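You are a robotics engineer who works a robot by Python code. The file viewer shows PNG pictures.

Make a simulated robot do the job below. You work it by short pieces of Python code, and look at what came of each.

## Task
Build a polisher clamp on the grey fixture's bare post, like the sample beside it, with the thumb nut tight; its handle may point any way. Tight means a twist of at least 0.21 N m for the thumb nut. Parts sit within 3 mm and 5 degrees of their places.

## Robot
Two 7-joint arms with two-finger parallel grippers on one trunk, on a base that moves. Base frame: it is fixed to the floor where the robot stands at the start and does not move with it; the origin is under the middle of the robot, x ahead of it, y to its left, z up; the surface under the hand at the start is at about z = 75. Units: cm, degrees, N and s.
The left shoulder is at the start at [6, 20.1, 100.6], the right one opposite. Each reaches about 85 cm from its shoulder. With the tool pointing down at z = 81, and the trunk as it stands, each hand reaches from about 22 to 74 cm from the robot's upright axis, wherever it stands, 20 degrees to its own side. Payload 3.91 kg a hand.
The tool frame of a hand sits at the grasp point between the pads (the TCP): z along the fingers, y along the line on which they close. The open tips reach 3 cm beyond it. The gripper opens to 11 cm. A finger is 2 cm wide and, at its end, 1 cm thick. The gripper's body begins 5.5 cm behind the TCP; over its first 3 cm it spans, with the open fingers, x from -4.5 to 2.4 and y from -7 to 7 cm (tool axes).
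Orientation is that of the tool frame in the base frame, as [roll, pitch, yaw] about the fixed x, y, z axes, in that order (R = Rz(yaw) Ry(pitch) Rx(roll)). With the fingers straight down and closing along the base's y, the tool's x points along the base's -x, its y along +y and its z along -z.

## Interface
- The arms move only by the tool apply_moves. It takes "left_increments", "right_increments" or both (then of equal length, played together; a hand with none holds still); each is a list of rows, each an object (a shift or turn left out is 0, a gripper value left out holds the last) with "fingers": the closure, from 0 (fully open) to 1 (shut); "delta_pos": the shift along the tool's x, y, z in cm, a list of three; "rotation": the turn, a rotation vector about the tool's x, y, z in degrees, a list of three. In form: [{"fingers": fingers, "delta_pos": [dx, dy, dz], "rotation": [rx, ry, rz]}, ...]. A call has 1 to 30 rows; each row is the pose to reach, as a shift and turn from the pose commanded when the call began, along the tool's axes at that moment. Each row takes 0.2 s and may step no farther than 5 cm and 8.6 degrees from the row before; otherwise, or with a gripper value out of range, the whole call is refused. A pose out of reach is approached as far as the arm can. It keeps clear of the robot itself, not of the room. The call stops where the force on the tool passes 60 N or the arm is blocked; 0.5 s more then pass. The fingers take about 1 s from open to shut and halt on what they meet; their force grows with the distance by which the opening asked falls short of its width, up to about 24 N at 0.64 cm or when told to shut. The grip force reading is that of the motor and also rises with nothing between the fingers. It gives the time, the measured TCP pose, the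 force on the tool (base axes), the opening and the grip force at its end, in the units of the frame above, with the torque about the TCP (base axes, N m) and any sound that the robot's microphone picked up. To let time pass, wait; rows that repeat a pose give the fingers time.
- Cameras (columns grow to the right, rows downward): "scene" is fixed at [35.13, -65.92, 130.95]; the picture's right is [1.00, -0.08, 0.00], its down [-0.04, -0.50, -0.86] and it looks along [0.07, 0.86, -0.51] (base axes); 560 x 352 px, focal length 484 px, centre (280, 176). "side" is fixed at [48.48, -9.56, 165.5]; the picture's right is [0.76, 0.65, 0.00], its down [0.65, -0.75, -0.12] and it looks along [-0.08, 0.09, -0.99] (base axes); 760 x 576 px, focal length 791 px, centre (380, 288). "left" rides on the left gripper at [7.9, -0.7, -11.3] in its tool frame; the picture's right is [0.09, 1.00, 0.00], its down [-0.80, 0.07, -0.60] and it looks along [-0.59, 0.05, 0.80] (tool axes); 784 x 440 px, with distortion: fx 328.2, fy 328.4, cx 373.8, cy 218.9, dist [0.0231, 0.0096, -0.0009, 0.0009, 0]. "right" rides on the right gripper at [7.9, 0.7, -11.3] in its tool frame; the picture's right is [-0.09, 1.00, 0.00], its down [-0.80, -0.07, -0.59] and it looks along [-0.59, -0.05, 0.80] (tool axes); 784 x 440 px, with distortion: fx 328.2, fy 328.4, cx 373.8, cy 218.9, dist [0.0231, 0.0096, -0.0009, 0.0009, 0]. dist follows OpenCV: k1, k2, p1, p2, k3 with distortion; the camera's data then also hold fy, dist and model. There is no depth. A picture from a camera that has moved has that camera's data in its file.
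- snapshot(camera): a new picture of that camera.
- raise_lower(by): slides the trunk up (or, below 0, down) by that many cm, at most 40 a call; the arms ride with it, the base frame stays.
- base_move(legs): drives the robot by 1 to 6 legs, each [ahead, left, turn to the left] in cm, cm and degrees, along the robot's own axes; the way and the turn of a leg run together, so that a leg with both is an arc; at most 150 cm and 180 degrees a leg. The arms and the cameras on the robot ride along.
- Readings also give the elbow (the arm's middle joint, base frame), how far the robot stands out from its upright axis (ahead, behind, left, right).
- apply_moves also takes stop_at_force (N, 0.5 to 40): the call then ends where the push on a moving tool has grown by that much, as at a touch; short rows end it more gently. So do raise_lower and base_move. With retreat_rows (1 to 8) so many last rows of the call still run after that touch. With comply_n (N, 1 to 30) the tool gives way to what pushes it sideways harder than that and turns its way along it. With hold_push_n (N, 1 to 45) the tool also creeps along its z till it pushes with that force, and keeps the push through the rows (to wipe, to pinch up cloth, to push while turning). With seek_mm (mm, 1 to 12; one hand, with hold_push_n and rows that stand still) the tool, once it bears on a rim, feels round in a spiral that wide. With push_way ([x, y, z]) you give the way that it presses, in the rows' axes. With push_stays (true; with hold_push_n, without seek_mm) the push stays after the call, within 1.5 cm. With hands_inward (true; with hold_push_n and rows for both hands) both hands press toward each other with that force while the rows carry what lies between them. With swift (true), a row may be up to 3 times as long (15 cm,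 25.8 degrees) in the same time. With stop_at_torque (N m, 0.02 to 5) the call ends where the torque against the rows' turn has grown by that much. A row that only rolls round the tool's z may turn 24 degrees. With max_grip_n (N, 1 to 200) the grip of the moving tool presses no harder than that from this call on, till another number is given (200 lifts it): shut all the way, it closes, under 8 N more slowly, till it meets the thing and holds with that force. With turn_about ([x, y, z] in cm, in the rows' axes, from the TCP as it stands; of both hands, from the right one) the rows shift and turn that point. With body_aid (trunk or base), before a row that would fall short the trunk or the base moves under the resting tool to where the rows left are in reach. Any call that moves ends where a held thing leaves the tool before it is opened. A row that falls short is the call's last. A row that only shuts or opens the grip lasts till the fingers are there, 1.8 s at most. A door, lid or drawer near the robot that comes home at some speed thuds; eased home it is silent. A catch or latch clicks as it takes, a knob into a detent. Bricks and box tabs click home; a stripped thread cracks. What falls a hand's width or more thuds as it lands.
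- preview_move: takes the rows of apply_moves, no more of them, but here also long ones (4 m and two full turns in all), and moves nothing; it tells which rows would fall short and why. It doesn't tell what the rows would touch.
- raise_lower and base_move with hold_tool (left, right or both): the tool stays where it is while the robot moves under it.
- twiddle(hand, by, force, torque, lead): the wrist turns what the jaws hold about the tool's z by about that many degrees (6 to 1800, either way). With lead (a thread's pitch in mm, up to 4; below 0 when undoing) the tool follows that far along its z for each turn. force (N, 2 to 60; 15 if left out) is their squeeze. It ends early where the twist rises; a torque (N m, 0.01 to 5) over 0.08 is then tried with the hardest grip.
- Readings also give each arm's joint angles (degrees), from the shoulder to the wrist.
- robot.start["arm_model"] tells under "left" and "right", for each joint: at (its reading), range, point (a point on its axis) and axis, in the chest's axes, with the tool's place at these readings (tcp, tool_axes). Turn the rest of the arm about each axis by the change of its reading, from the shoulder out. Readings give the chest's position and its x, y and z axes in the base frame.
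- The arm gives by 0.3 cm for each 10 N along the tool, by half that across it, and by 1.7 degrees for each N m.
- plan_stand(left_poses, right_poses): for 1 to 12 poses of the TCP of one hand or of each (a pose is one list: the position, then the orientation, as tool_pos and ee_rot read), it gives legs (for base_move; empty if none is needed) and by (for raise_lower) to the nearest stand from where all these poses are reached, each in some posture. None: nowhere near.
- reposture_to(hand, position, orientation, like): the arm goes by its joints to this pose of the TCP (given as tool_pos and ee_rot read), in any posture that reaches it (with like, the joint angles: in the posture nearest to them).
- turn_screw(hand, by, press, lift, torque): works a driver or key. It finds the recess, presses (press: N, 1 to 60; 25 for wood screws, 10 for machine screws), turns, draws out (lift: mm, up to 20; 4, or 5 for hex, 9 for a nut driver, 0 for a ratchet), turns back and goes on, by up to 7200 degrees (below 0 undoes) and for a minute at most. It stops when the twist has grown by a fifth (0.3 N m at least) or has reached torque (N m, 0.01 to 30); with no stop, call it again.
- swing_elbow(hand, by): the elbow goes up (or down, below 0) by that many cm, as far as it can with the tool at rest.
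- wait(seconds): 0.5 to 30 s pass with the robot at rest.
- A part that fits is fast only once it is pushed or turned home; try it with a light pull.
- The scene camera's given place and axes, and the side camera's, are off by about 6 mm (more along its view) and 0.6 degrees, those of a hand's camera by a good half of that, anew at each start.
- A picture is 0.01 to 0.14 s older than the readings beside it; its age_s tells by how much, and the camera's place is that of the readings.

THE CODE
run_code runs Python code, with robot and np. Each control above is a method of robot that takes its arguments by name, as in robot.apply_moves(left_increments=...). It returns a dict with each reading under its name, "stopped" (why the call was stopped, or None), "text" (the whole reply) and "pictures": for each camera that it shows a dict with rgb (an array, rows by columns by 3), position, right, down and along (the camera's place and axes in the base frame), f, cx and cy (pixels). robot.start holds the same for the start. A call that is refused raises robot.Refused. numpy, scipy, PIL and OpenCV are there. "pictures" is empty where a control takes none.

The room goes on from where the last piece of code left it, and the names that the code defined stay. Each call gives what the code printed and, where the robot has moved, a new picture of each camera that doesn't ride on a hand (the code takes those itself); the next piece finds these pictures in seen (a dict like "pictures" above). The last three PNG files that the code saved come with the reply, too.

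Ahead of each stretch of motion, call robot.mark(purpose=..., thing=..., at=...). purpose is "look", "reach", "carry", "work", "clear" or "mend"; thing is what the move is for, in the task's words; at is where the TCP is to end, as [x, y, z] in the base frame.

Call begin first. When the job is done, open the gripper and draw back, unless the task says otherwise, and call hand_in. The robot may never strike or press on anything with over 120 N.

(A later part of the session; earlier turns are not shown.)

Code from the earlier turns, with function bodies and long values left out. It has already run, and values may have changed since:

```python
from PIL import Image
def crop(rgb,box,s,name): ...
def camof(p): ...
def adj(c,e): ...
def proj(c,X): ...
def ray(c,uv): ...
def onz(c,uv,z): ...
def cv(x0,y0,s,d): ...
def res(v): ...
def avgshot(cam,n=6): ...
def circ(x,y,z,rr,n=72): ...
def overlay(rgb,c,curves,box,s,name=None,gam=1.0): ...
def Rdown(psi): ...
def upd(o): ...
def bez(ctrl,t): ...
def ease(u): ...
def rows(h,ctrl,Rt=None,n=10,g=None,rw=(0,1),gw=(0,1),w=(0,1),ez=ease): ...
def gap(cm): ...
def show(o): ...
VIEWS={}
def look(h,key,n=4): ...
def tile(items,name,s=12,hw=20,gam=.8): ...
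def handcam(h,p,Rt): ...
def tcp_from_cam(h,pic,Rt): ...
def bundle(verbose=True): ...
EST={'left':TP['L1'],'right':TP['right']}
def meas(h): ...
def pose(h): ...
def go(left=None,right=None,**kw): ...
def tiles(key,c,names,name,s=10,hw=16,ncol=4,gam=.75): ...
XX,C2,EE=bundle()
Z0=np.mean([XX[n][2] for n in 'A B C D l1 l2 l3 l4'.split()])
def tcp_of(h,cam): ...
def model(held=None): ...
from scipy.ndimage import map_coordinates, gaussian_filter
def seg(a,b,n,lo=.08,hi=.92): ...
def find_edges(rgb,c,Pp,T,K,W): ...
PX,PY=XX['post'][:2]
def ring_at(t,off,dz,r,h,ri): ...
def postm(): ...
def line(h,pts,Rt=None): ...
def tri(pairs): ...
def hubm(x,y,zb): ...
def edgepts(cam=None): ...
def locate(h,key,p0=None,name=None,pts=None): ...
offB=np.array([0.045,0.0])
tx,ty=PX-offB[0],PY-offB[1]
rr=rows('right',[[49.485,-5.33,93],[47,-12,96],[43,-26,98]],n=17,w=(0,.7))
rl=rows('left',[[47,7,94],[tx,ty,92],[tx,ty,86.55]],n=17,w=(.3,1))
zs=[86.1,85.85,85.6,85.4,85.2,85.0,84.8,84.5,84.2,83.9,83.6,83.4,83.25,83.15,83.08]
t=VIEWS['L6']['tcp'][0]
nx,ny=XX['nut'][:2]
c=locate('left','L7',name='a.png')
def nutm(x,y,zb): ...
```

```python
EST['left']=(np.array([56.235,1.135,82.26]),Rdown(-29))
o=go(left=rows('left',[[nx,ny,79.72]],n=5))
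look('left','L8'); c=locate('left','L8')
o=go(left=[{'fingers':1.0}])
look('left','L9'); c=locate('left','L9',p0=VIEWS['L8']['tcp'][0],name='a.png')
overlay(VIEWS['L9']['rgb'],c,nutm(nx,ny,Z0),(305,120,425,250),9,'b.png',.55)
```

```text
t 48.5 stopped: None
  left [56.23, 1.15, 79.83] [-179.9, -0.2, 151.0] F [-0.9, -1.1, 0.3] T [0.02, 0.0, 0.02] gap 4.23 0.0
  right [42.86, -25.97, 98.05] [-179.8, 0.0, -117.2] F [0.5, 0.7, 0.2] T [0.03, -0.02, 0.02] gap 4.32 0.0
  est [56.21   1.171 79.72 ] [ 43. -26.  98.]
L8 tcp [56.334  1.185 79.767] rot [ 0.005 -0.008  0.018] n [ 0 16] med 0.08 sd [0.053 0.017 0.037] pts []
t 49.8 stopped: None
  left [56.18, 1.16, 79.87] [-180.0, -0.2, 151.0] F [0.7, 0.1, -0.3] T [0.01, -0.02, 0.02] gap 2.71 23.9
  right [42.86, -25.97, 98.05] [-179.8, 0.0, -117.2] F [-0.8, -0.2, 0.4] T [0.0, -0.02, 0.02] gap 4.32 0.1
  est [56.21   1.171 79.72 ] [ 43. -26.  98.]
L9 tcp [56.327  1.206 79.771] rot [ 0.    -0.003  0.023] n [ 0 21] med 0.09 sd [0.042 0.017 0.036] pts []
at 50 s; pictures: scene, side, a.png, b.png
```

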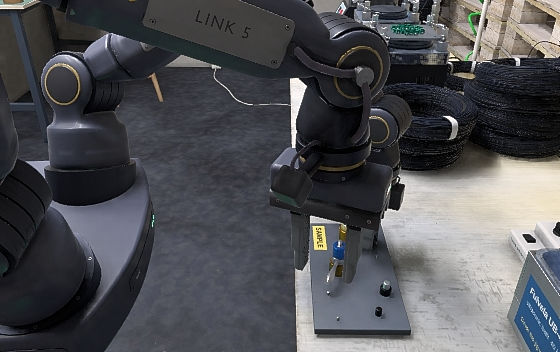

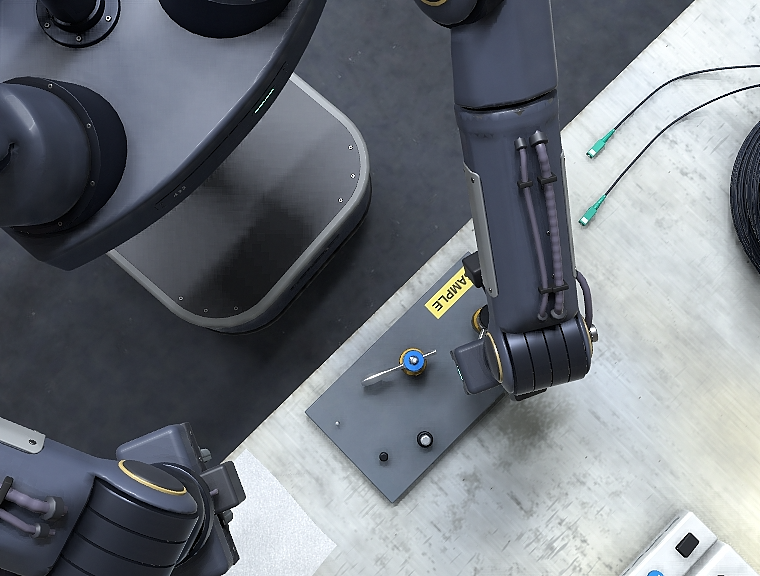

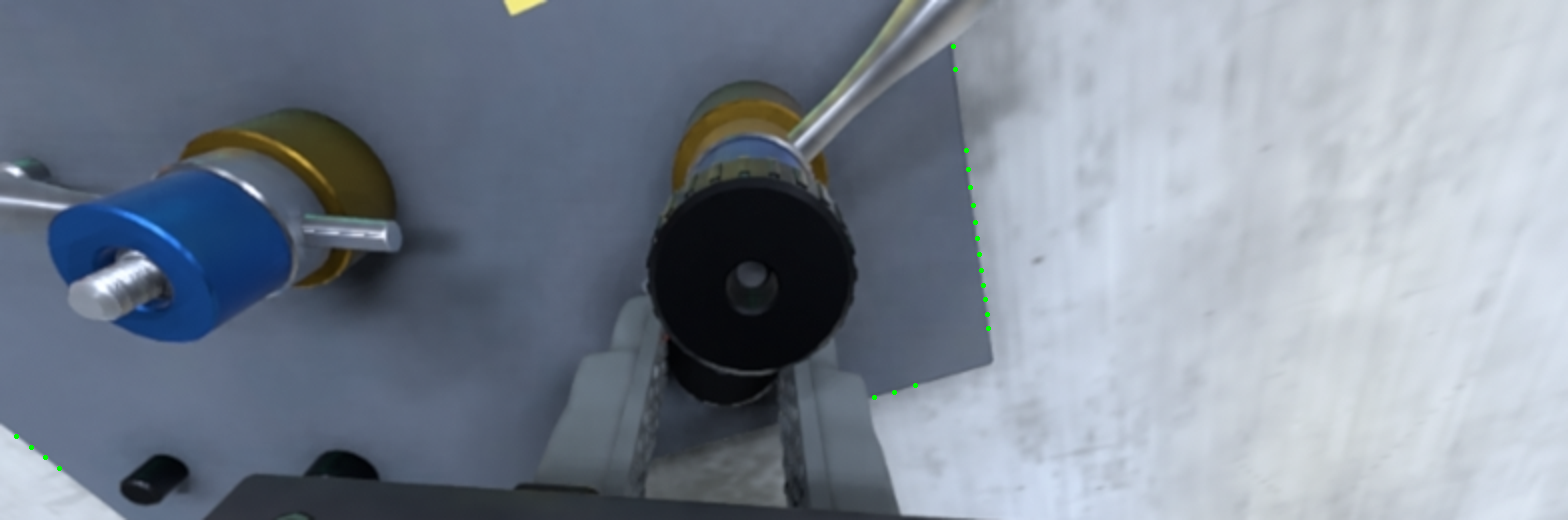

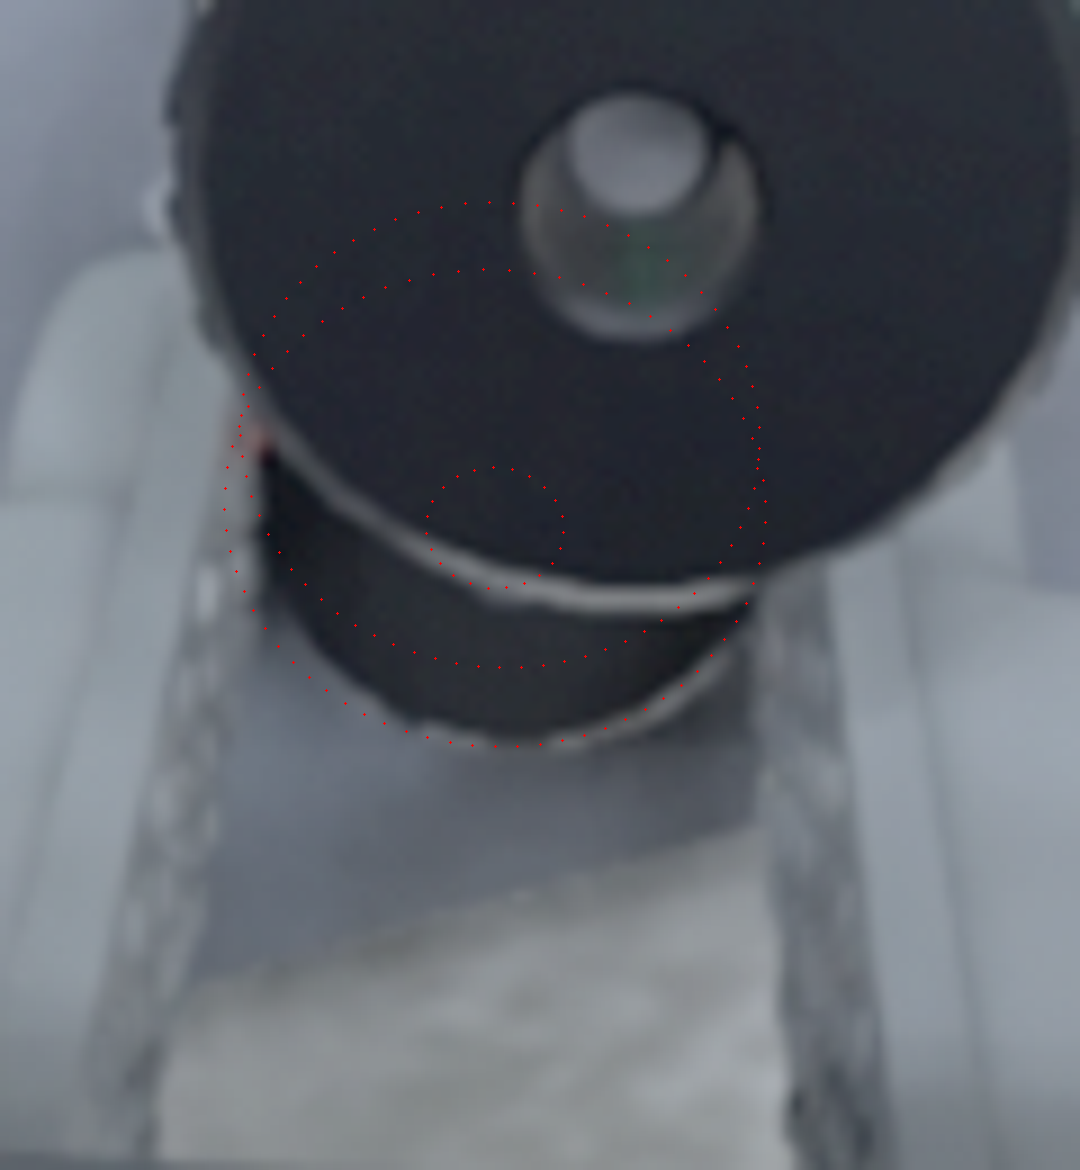

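```python
EST['left']=(np.array([56.29,1.19,79.76]),Rdown(-29))
tx,ty=PX+.04,PY-.02
robot.mark(purpose='carry',thing='thumb nut',at=[tx,ty,85.9])
p0=pose('left')[0]
o=go(left=rows('left',[[p0[0],p0[1],85],[p0[0],p0[1]-.5,88.5],[tx+.6,ty+.4,89.8],[tx,ty,86.55]],n=13))
look('left','L10'); c=locate('left','L10',name='a.png')
t=VIEWS['L10']['tcp'][0]
def nutm(x,y,zb): return [circ(x,y,zb+.6,1.4),circ(x,y,zb+1.4,1.4),circ(x,y,zb+1.5,.37,24)]
overlay(VIEWS['L10']['rgb'],c,nutm(t[0],t[1],t[2]-3.5)+[circ(PX,PY,Z0+2.15,1.5),circ(PX,PY,Z0+.1,1.5),circ(PX,PY,Z0+5.35,1.1)],(305,90,425,220),9,'b.png',.55)
```

```text
t 52.7 stopped: None
  left [49.34, -5.3, 86.71] [179.9, -0.1, 150.9] F [-0.2, 0.1, -0.2] T [-0.04, 0.02, -0.01] gap 2.71 23.9
  right [42.85, -25.95, 98.07] [-179.8, 0.0, -117.2] F [0.4, 0.5, -0.4] T [0.03, -0.01, 0.01] gap 4.32 0.1
  est [49.527 -5.364 86.55 ] [ 43. -26.  98.]
L10 tcp [49.426 -5.33  86.528] rot [0.288 0.102 0.   ] n [43 63] med 0.08 sd [0.023 0.031 0.013] pts []
at 53 s; pictures: scene, side, a.png, b.png
```

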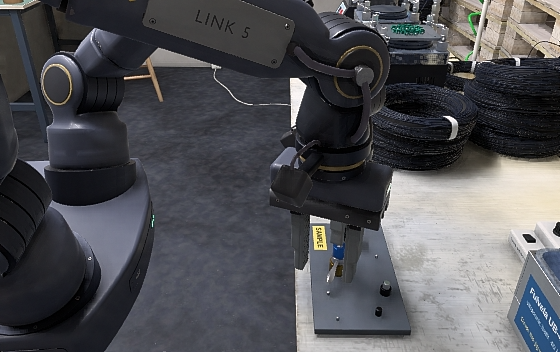

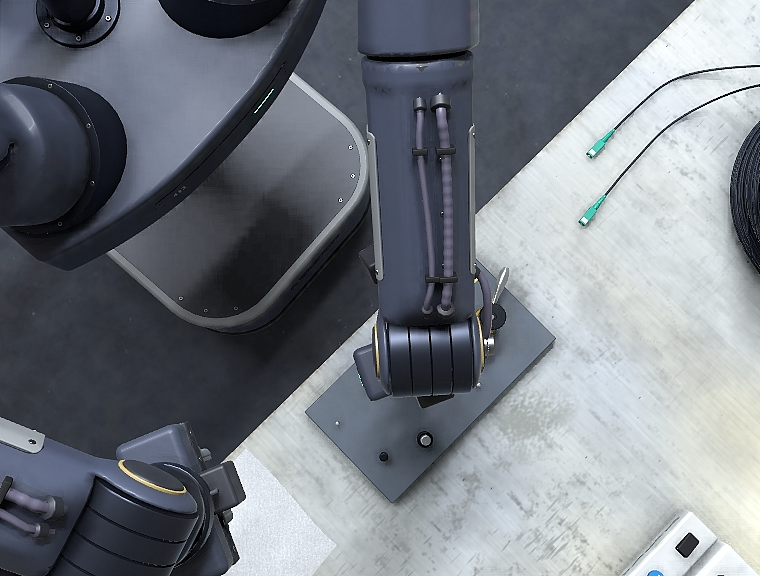

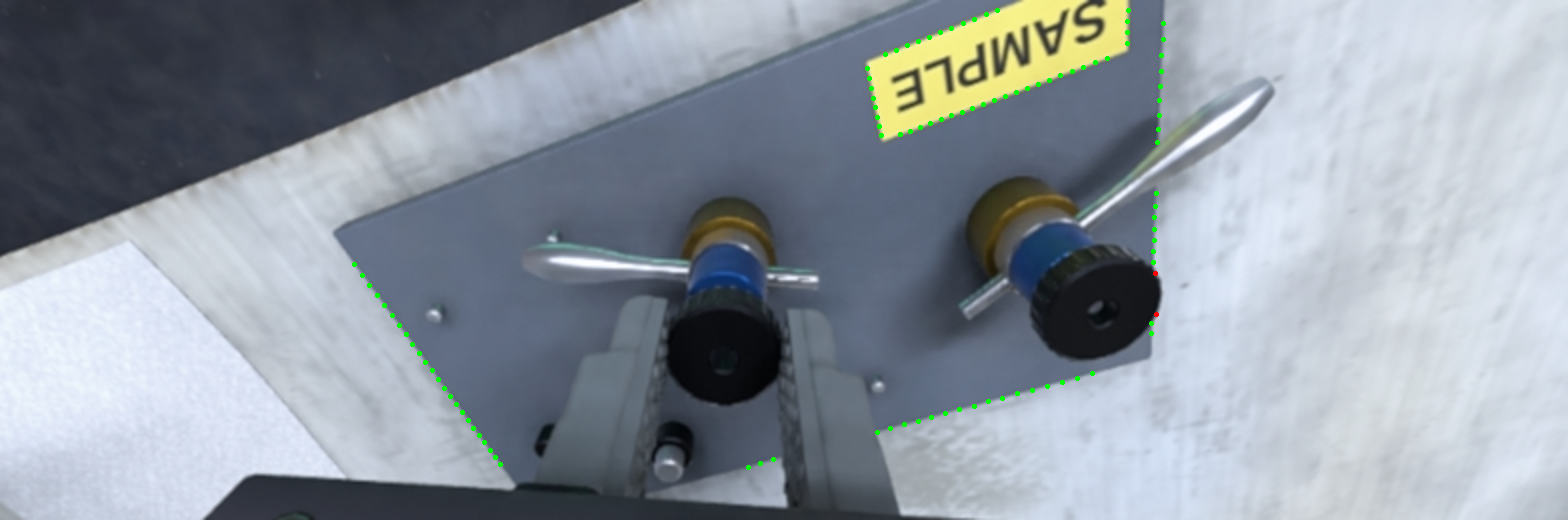

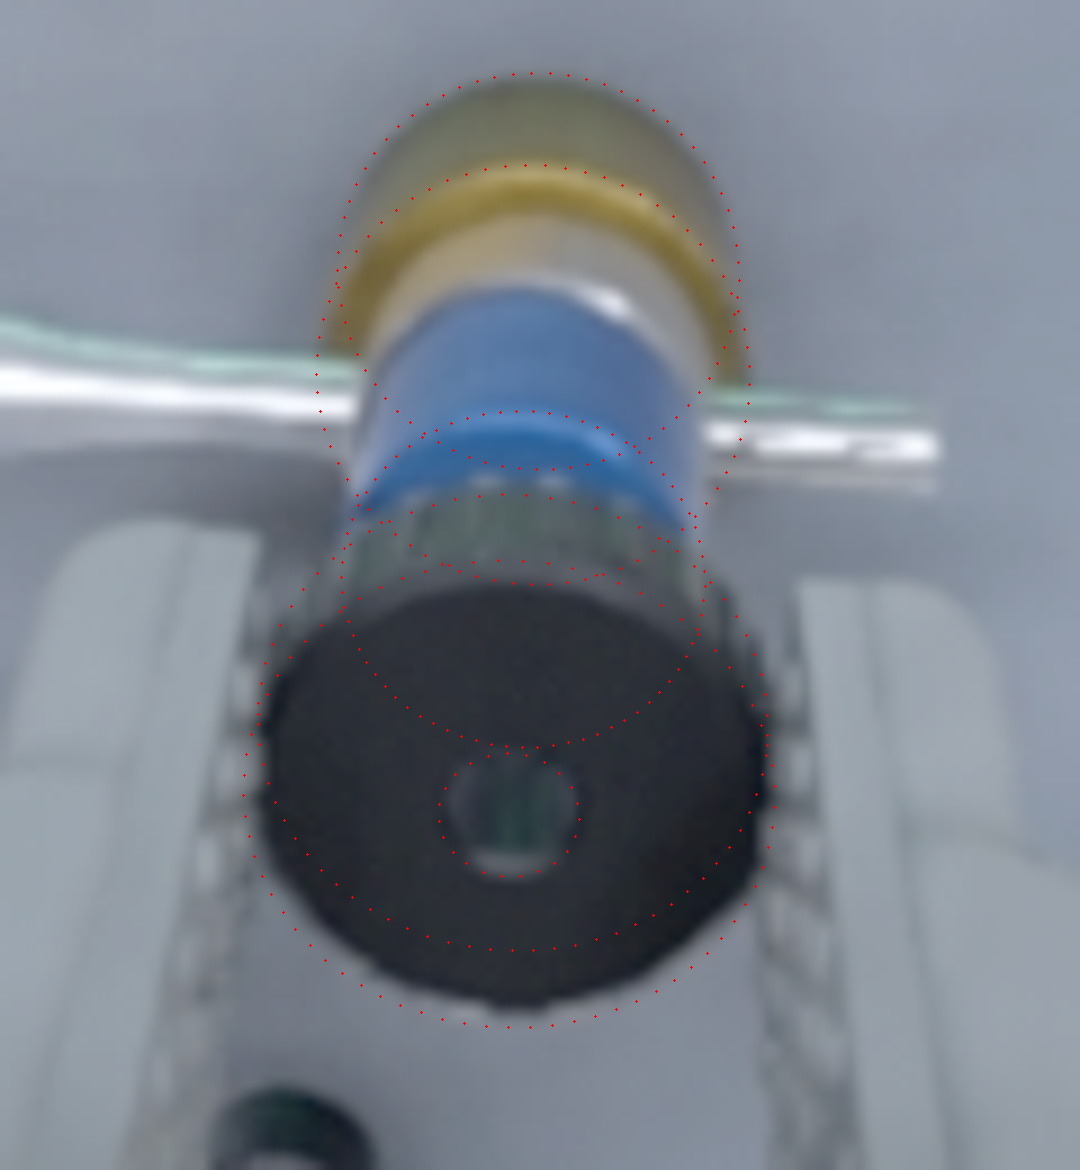

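```python
c9=VIEWS['L9']['cam']
cs=[circ(PX,PY,z,.3,24) for z in (82.4,81.9)]
i1=overlay(VIEWS['L9']['rgb'],c9,cs,(25,115,95,170),11,None,1.6)
i2=overlay(VIEWS['L9']['rgb'],c9,[],(25,115,95,170),11,None,1.6)
Image.fromarray(np.hstack([np.array(i1),np.array(i2)])).save('a.png')
import matplotlib; matplotlib.use('Agg'); import matplotlib.pyplot as plt
fig,ax=plt.subplots(3,1,figsize=(12,9))
for a_,k in zip(ax,('L9','L8','L7')):
    c_=VIEWS[k]['cam']; g=VIEWS[k]['rgb'].astype(float).mean(2); zs=np.arange(81.6,82.55,.005); d=c_['t'][:2]-[PX,PY]; a0=np.arctan2(d[1],d[0])
    for da in(-.8,-.4,0,.4,.8):
        q=proj(c_,np.c_[np.full(len(zs),PX+.3*np.cos(a0+da)),np.full(len(zs),PY+.3*np.sin(a0+da)),zs])-.5
        a_.plot(zs,map_coordinates(g,[q[:,1],q[:,0]],order=3))
    a_.grid()
plt.savefig('b.png')
```

```text
Traceback (most recent call last):
  File "code35", line 7, in <module>
    import matplotlib; matplotlib.use('Agg'); import matplotlib.pyplot as plt
    ^^^^^^^^^^^^^^^^^
ModuleNotFoundError: No module named 'matplotlib'
at 53 s; pictures: a.png
```

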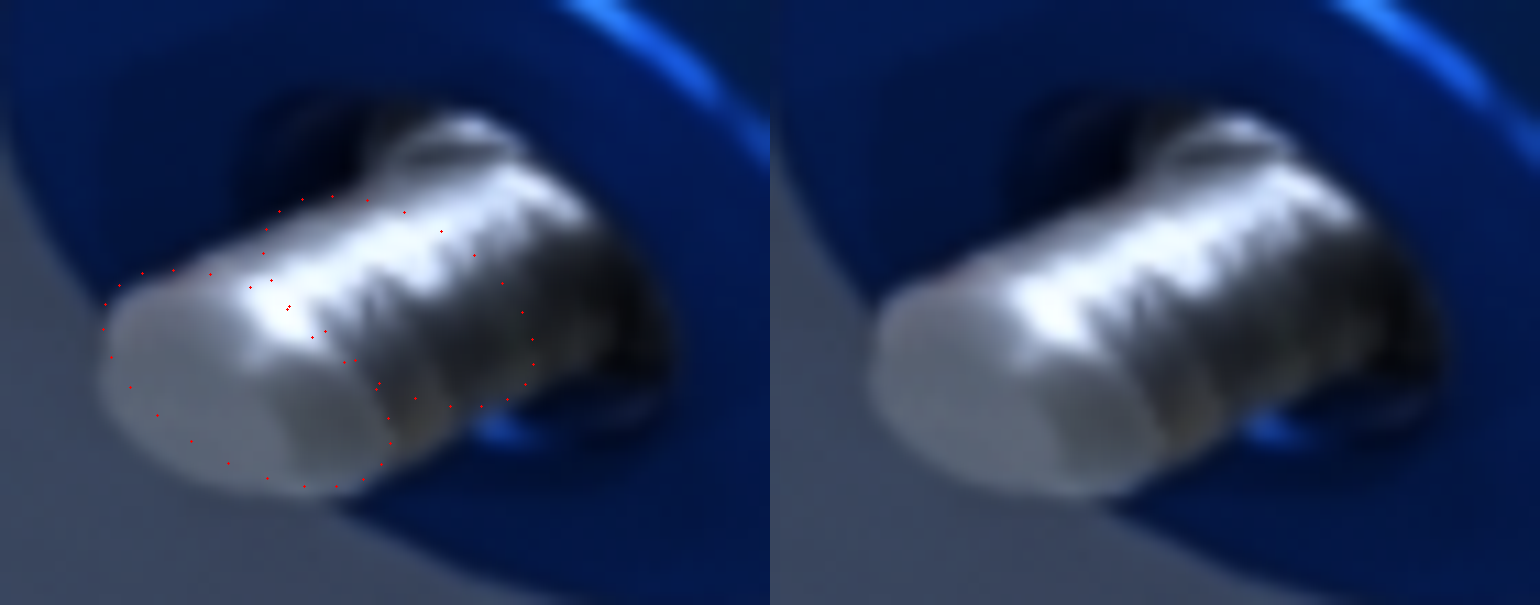

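```python
EST['left']=(np.array([49.426,-5.33,86.53]),Rdown(-29))
tx,ty=49.45,-5.37
zs=np.arange(86.4,85.3,-.1)
o=go(left=line('left',[[tx,ty,z] for z in zs]),stop_at_force=4)
print(o['text'])
def chk(key,zb=None):
    p=look('left',key); c=locate('left',key); t=p['tcp'][0]
    overlay(p['rgb'],c,nutm(PX,PY,t[2]-3.5 if zb is None else zb)+[circ(PX,PY,Z0+2.15,1.5),circ(PX,PY,Z0+.1,1.5),circ(PX,PY,Z0+5.35,1.1)],(305,90,425,220),9,'b.png',.55)
chk('L11')
```

```text
t 55.4 stopped: stopped in row 11 (left hand): the force on the tool changed by as much as was asked; the commanded pose now lies on the row's line, as far along as the tool got
  left [49.47, -5.33, 85.76] [179.9, -0.1, 150.9] F [-0.7, -1.5, -0.4] T [-0.02, 0.0, -0.01] gap 2.71 24.6
  right [42.85, -25.96, 98.06] [-179.8, 0.0, -117.2] F [-0.2, -0.9, -0.2] T [0.02, 0.02, 0.0] gap 4.32 0.1
  est [49.47 -5.33 85.76] [ 43. -26.  98.]
t: 55.4
left_tool_pos: [49.47, -5.33, 85.76]
left_ee_rot: [179.9, -0.1, 150.9]
left_force: [-0.7, -1.5, -0.4]
left_torque: [-0.02, 0.0, -0.01]
left_finger_gap: 2.71
left_gripper_force: 24.6
left_joint angles: [-28.8, 56.7, 3.4, 78.2, -23.7, 58.3, 16.8]
left_elbow: [30.7, 13.56, 123.15]
right_tool_pos: [42.85, -25.96, 98.06]
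right_ee_rot: [-179.8, 0.0, -117.2]
right_force: [-0.2, -0.9, -0.2]
right_torque: [0.02, 0.02, 0.0]
right_finger_gap: 4.32
right_gripper_force: 0.1
right_joint angles: [12.0, 15.5, 16.0, 101.3, -26.6, 67.2, -48.1]
right_elbow: [14.87, -33.25, 130.52]
left joints allow a turn about the tool's z of: [210.0, -200.0]
trunk travel left (down, up): [-45.1, 13.9]
robot x, y, heading: [-0.06, -0.34, -0.0]
stands out: [55.0, 28.7, 29.5, 40.1]
chest position: [0.15, -0.17, 100.68]
chest axes: [[1.0, -0.0001, -0.0021], [0.0001, 1.0, 0.001], [0.0021, -0.001, 1.0]]
stopped in row 11 (left hand): the force on the tool changed by as much as was asked; the commanded pose now lies on the row's line, as far along as the tool got
L11 tcp [49.458 -5.356 85.649] rot [0.164 0.052 0.047] n [43 55] med 0.09 sd [0.02  0.029 0.012] pts []
at 55 s; pictures: scene, side, b.png
```

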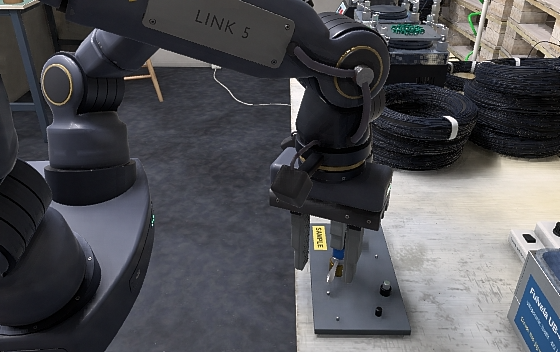

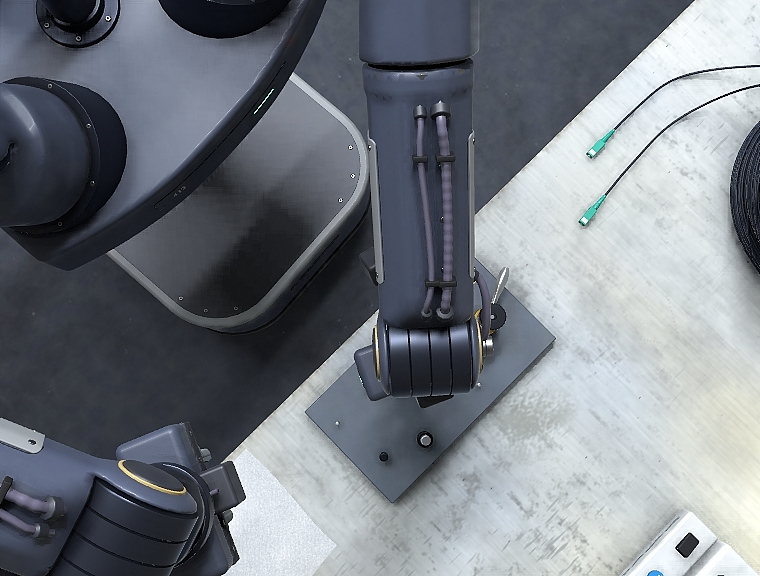

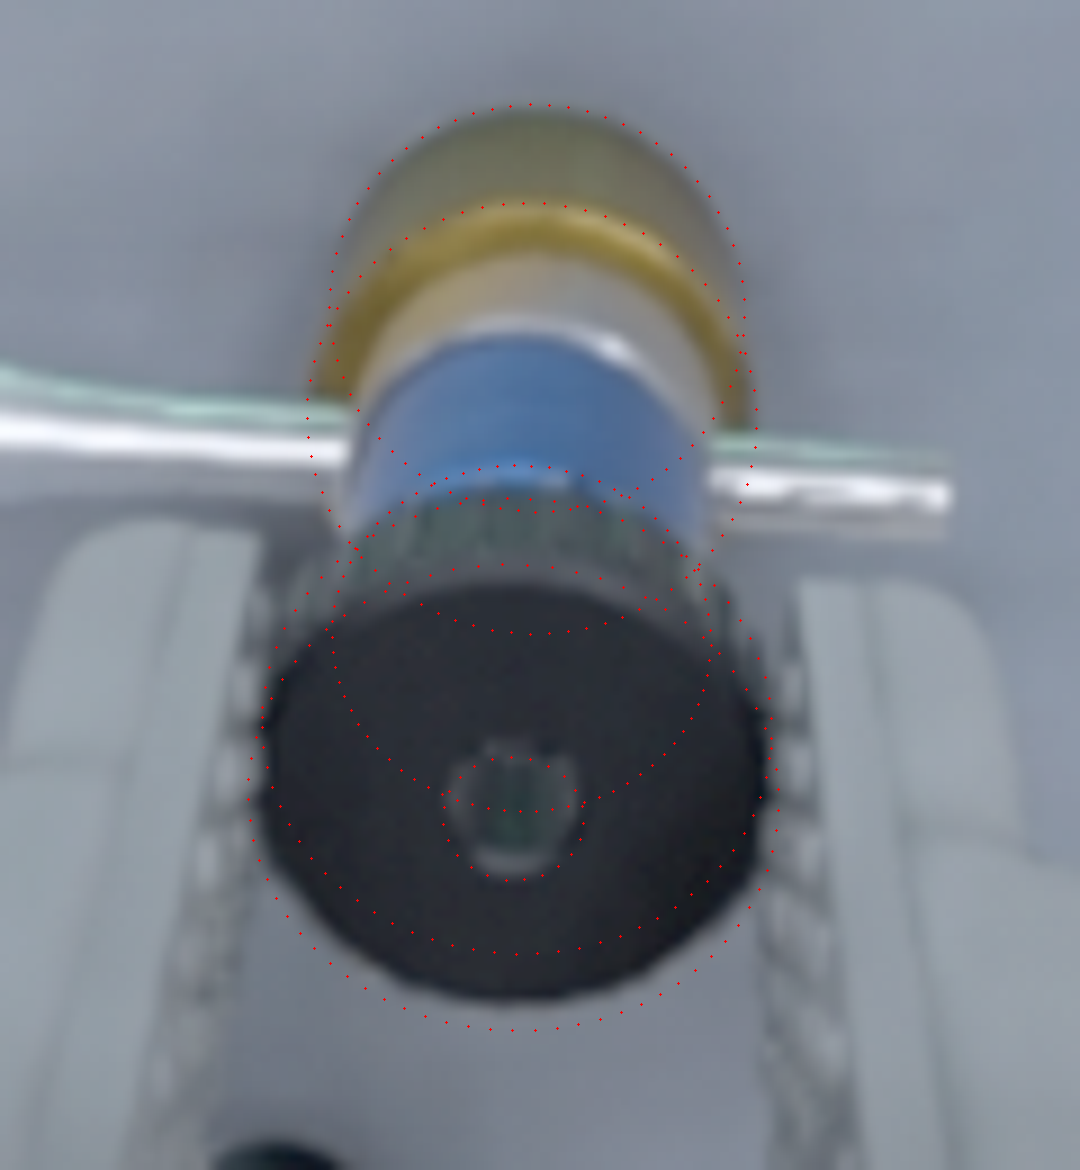

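```python
robot.mark(purpose='work',thing='thumb nut',at=[PX,PY,85.6])
EST['left']=(np.array([49.458,-5.356,85.65]),Rdown(-29))
angs=[4,12,24,38,52,66,80,94,106,115,120]
rw_=[{'delta_pos':[0,0,0],'rotation':[0,0,float(a)]} for a in angs]
o=go(left=rw_,hold_push_n=4,stop_at_torque=0.15)
print(o['text'])
p=look('left','L12'); Image.fromarray(p['rgb']).resize((1568,880),Image.BICUBIC).save('a.png')
try:
    c=locate('left','L12'); t=p['tcp'][0]
    overlay(p['rgb'],c,nutm(PX,PY,t[2]-3.5)+[circ(PX,PY,Z0+2.15,1.5),circ(PX,PY,Z0+.1,1.5),circ(PX,PY,Z0+5.35,1.1)],(305,90,425,220),9,'b.png',.55)
except Exception as e: print(e)
```

```text
t 58.1 stopped: None
  left [49.51, -5.32, 85.73] [-180.0, 0.0, 30.6] F [3.1, -0.5, 1.1] T [-0.03, -0.06, 0.03] gap 2.71 24.0
  right [42.86, -25.95, 98.07] [-179.8, 0.0, -117.2] F [-0.7, -0.3, 1.5] T [-0.02, 0.01, 0.03] gap 4.32 0.1
  est [49.51 -5.32 85.73] [ 43. -26.  98.]
t: 58.1
left_tool_pos: [49.51, -5.32, 85.73]
left_ee_rot: [-180.0, 0.0, 30.6]
left_force: [3.1, -0.5, 1.1]
left_torque: [-0.03, -0.06, 0.03]
left_finger_gap: 2.71
left_gripper_force: 24.0
left_joint angles: [-14.8, 59.8, 27.0, 78.3, -45.1, 65.6, -91.0]
left_elbow: [34.22, 18.78, 119.25]
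right_tool_pos: [42.86, -25.95, 98.07]
right_ee_rot: [-179.8, 0.0, -117.2]
right_force: [-0.7, -0.3, 1.5]
right_torque: [-0.02, 0.01, 0.03]
right_finger_gap: 4.32
right_gripper_force: 0.1
right_joint angles: [12.0, 15.4, 16.0, 101.4, -26.6, 67.2, -48.1]
right_elbow: [14.87, -33.25, 130.52]
left joints allow a turn about the tool's z of: [90.0, -320.0]
trunk travel left (down, up): [-45.1, 13.9]
robot x, y, heading: [-0.06, -0.34, -0.0]
stands out: [58.4, 28.7, 28.8, 40.1]
chest position: [0.17, -0.16, 100.68]
chest axes: [[1.0, 0.0, -0.0022], [0.0, 1.0, 0.0009], [0.0022, -0.0009, 1.0]]
L12 tcp [49.502 -5.349 85.631] rot [ 0.06  -0.042  0.036] n [49 50] med 0.07 sd [0.026 0.025 0.018] pts []
at 58 s; pictures: scene, side, a.png, b.png
```

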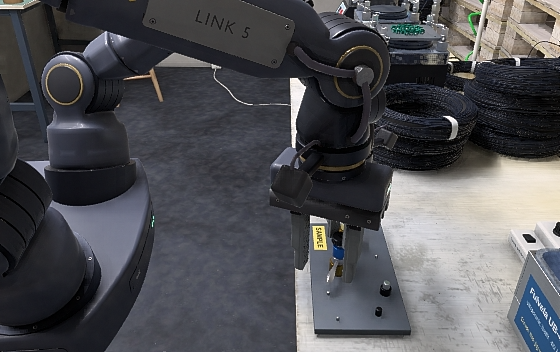

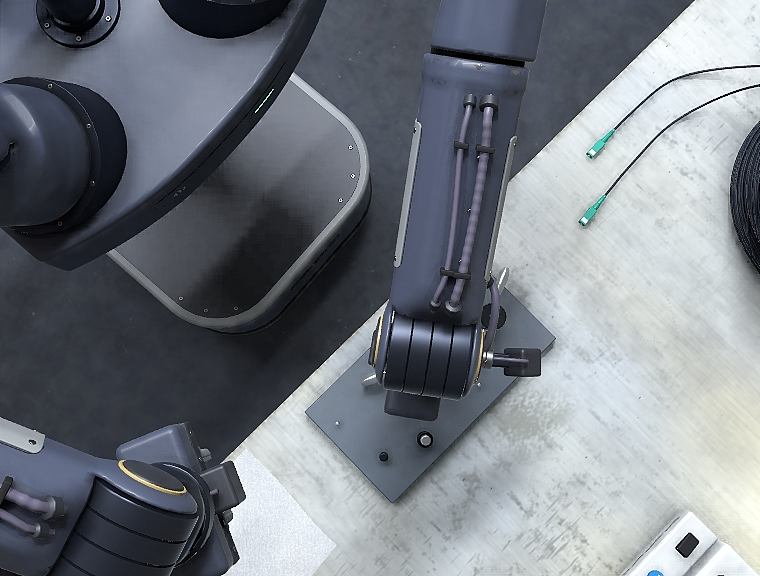

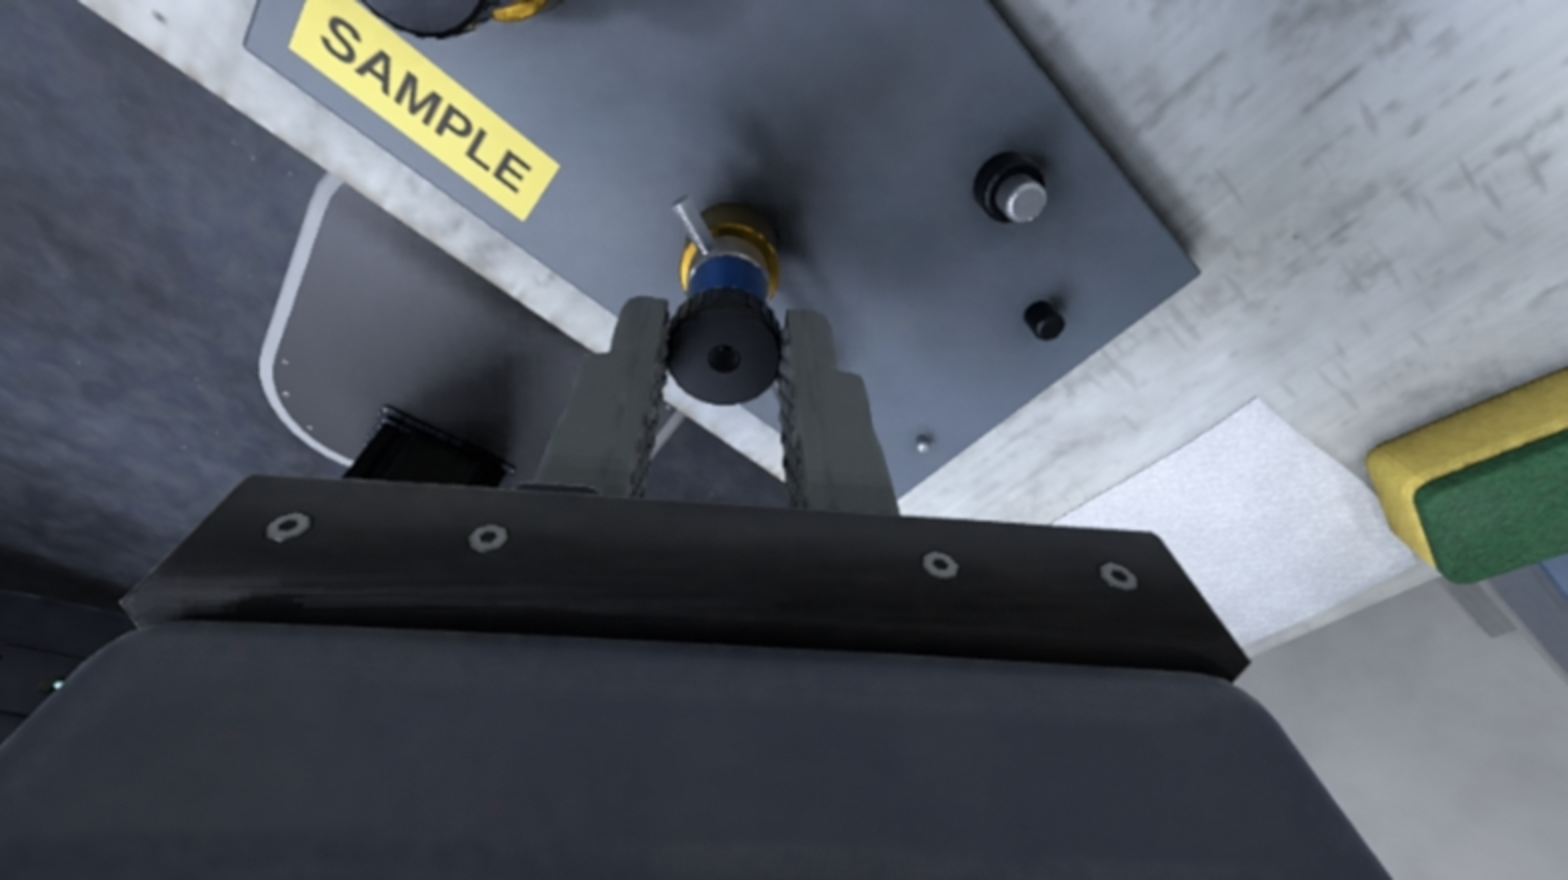

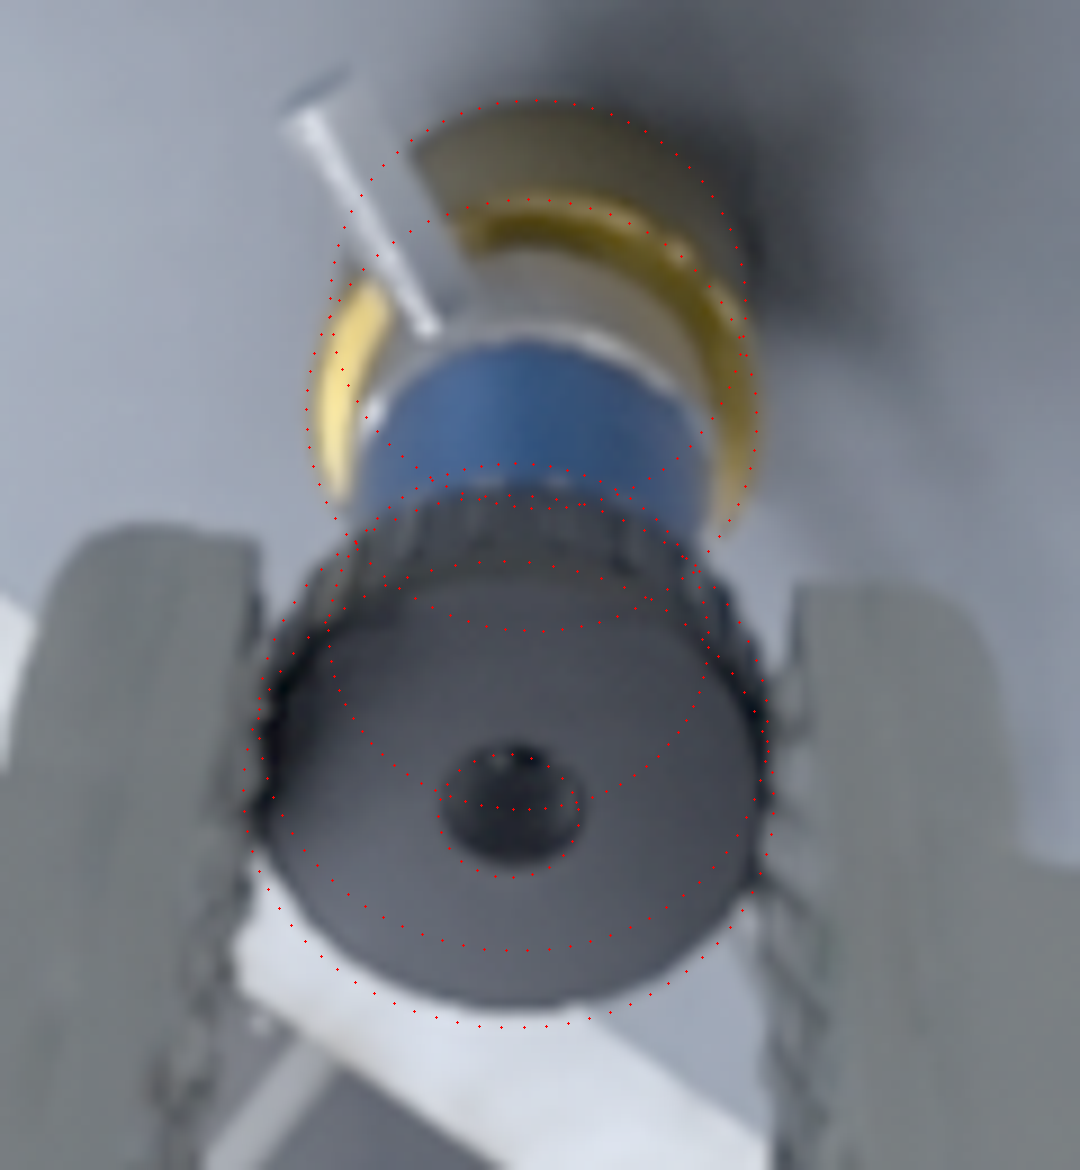

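```python
robot.mark(purpose='work',thing='thumb nut',at=[PX,PY,85.4])
o=upd(robot.twiddle(hand='left',by=720,force=15,torque=0.27,lead=1.0))
print(o['text'])
EST['left']=meas('left')
p=look('left','L13'); Image.fromarray(p['rgb']).resize((1568,880),Image.BICUBIC).save('a.png')
c=locate('left','L13'); t=p['tcp'][0]
overlay(p['rgb'],c,nutm(PX,PY,t[2]-3.5)+[circ(PX,PY,Z0+2.15,1.5),circ(PX,PY,Z0+.1,1.5),circ(PX,PY,Z0+5.35,1.1)],(305,90,425,220),9,'b.png',.55)
```

```text
t: 104.8
left_tool_pos: [49.46, -5.32, 85.66]
left_ee_rot: [-179.5, -0.7, 30.6]
left_force: [1.3, 0.0, 0.4]
left_mean force: [0.35, -0.58, -0.14]
left_torque: [0.02, -0.01, -0.01]
left_finger_gap: 4.21
left_gripper_force: 0.0
left_joint angles: [-19.1, 58.6, 19.9, 78.3, -39.8, 63.0, -93.8]
left_elbow: [33.18, 17.06, 120.26]
right_tool_pos: [42.85, -25.94, 98.07]
right_ee_rot: [-179.8, 0.0, -117.2]
right_force: [-0.6, -0.4, -0.5]
right_mean force: [-0.22, 0.1, 0.13]
right_torque: [-0.01, -0.03, -0.06]
right_finger_gap: 4.32
right_gripper_force: 0.0
right_joint angles: [12.0, 15.5, 16.0, 101.3, -26.6, 67.2, -48.1]
right_elbow: [14.87, -33.25, 130.52]
trunk travel left (down, up): [-45.1, 13.9]
robot x, y, heading: [-0.06, -0.34, -0.0]
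stands out: [58.3, 28.7, 29.0, 40.1]
chest position: [0.15, -0.15, 100.68]
chest axes: [[1.0, 0.0, -0.0021], [0.0, 1.0, 0.0008], [0.0021, -0.0008, 1.0]]
fingers rolled: 720.0
strokes: 5
L13 tcp [49.53  -5.329 85.497] rot [-0.004 -0.084 -0.093] n [51 53] med 0.09 sd [0.029 0.023 0.016] pts []
at 105 s; pictures: scene, side, a.png, b.png
```

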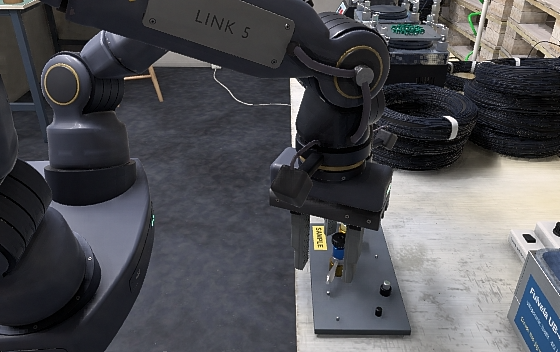

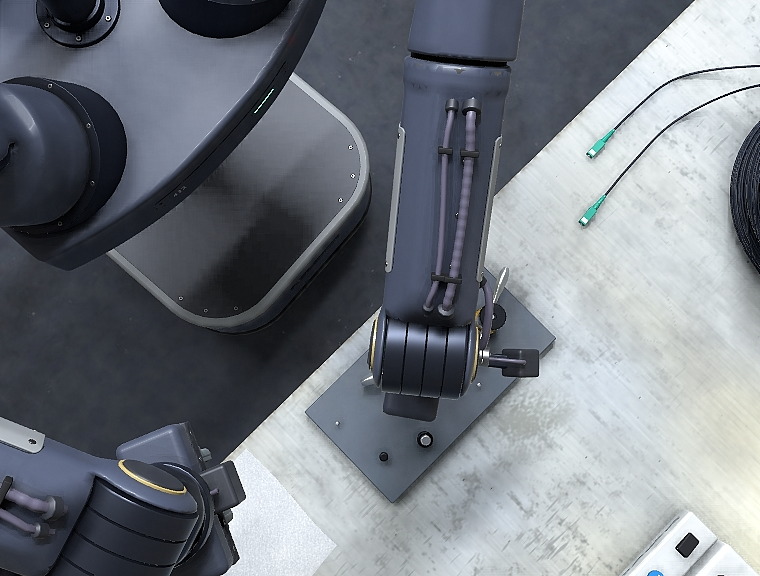

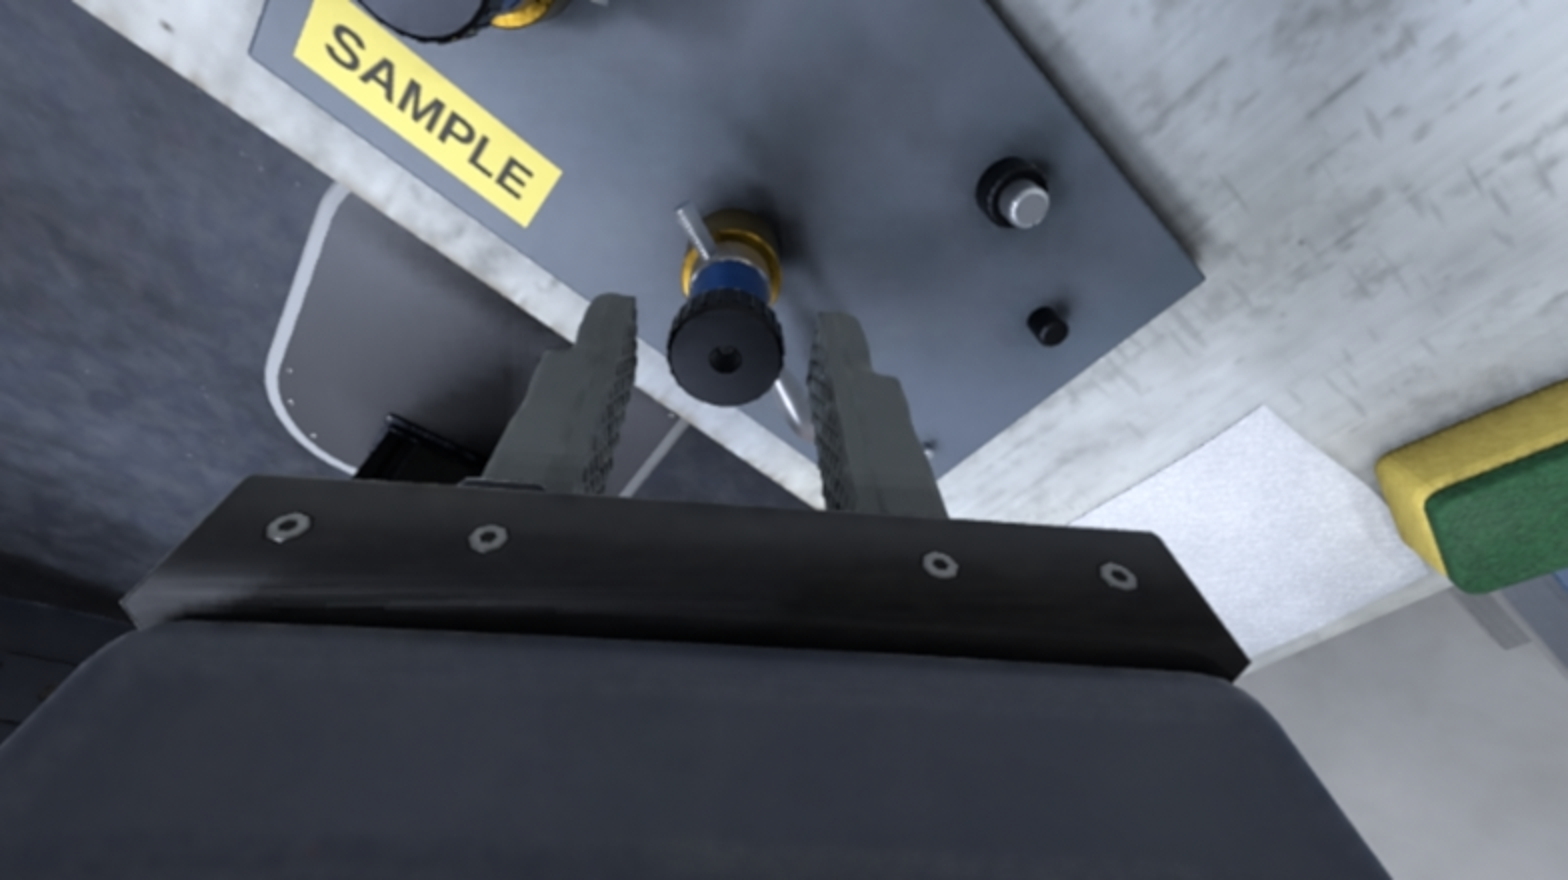

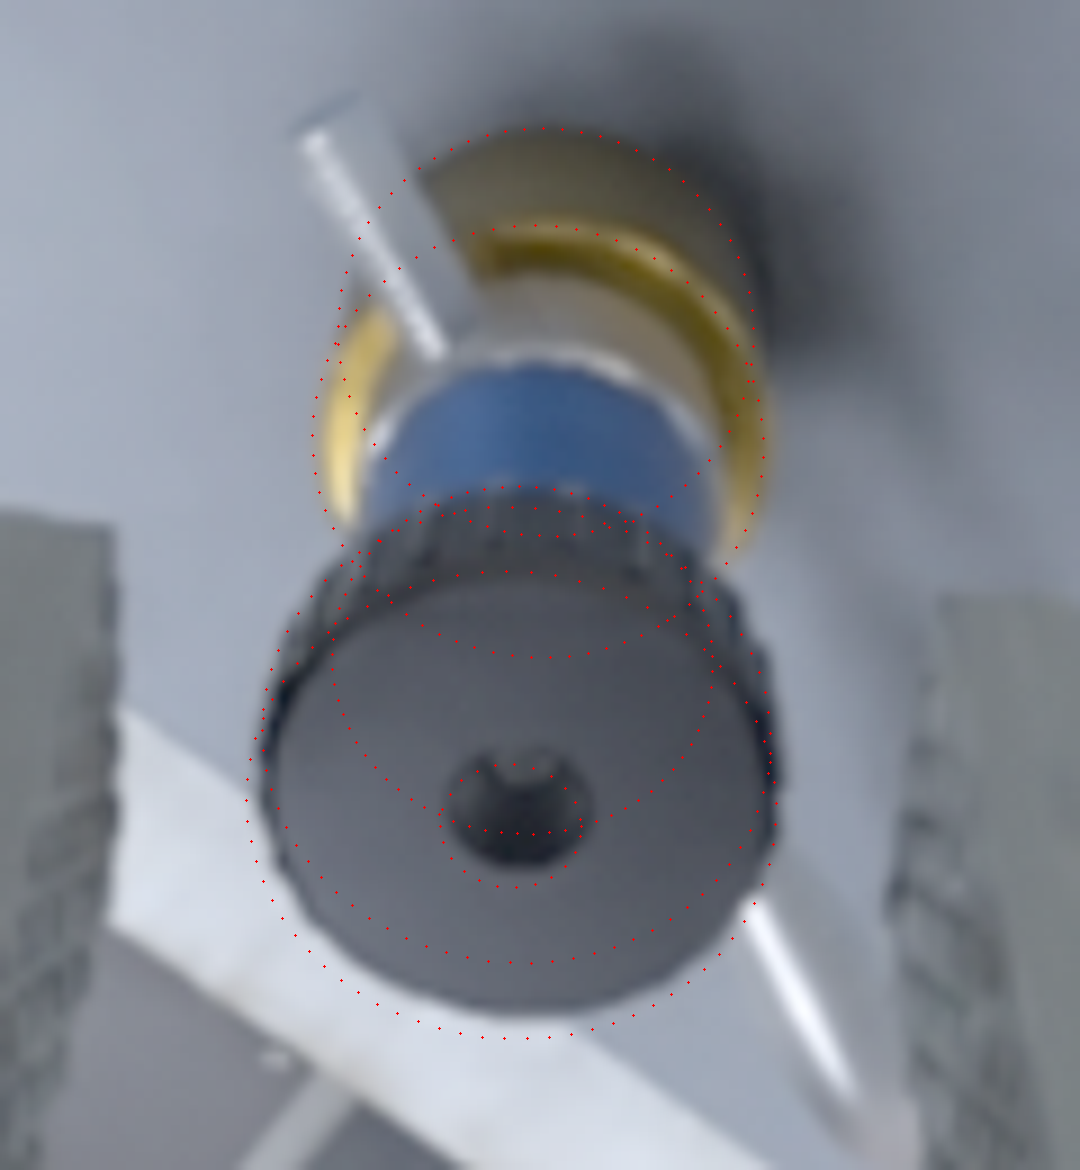

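```python
robot.mark(purpose='work',thing='thumb nut',at=[PX,PY,85.2])
o=upd(robot.twiddle(hand='left',by=1500,force=15,torque=0.27,lead=1.0))
print(o['text'])
EST['left']=meas('left')
p=look('left','L14'); Image.fromarray(p['rgb']).resize((1568,880),Image.BICUBIC).save('a.png')
c=locate('left','L14'); t=p['tcp'][0]
overlay(p['rgb'],c,nutm(PX,PY,81.68)+[circ(PX,PY,Z0+2.15,1.5),circ(PX,PY,Z0+.1,1.5),circ(PX,PY,Z0+5.35,1.1)],(305,90,425,220),9,'b.png',.55)
```

```text
t: 161.2
left_tool_pos: [49.39, -5.26, 85.58]
left_ee_rot: [-179.9, -1.2, 58.0]
left_force: [-0.1, 0.7, -0.9]
left_mean force: [0.13, -0.35, -0.01]
left_torque: [0.0, -0.01, -0.01]
left_finger_gap: 4.26
left_gripper_force: 0.0
left_joint angles: [-23.4, 57.5, 12.7, 78.5, -33.7, 60.5, -69.9]
left_elbow: [32.29, 15.56, 121.45]
right_tool_pos: [42.85, -25.94, 98.07]
right_ee_rot: [-179.8, 0.0, -117.2]
right_force: [-0.3, -0.9, 0.0]
right_mean force: [-0.13, -0.08, 0.05]
right_torque: [0.01, 0.01, -0.01]
right_finger_gap: 4.32
right_gripper_force: 0.1
right_joint angles: [12.0, 15.5, 16.0, 101.3, -26.6, 67.2, -48.1]
right_elbow: [14.87, -33.25, 130.52]
trunk travel left (down, up): [-45.1, 13.9]
robot x, y, heading: [-0.06, -0.34, -0.0]
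stands out: [55.4, 28.7, 29.3, 40.1]
chest position: [0.15, -0.15, 100.68]
chest axes: [[1.0, 0.0, -0.0021], [0.0, 1.0, 0.0008], [0.0021, -0.0008, 1.0]]
fingers rolled: 674.0
strokes: 6
stopped: it turns too hard, or the strokes slip, at about 0.22 N m
L14 tcp [49.527 -5.308 85.468] rot [-0.063 -0.026 -0.174] n [23 28] med 0.08 sd [0.034 0.025 0.051] pts []
at 161 s; pictures: scene, side, a.png, b.png
```

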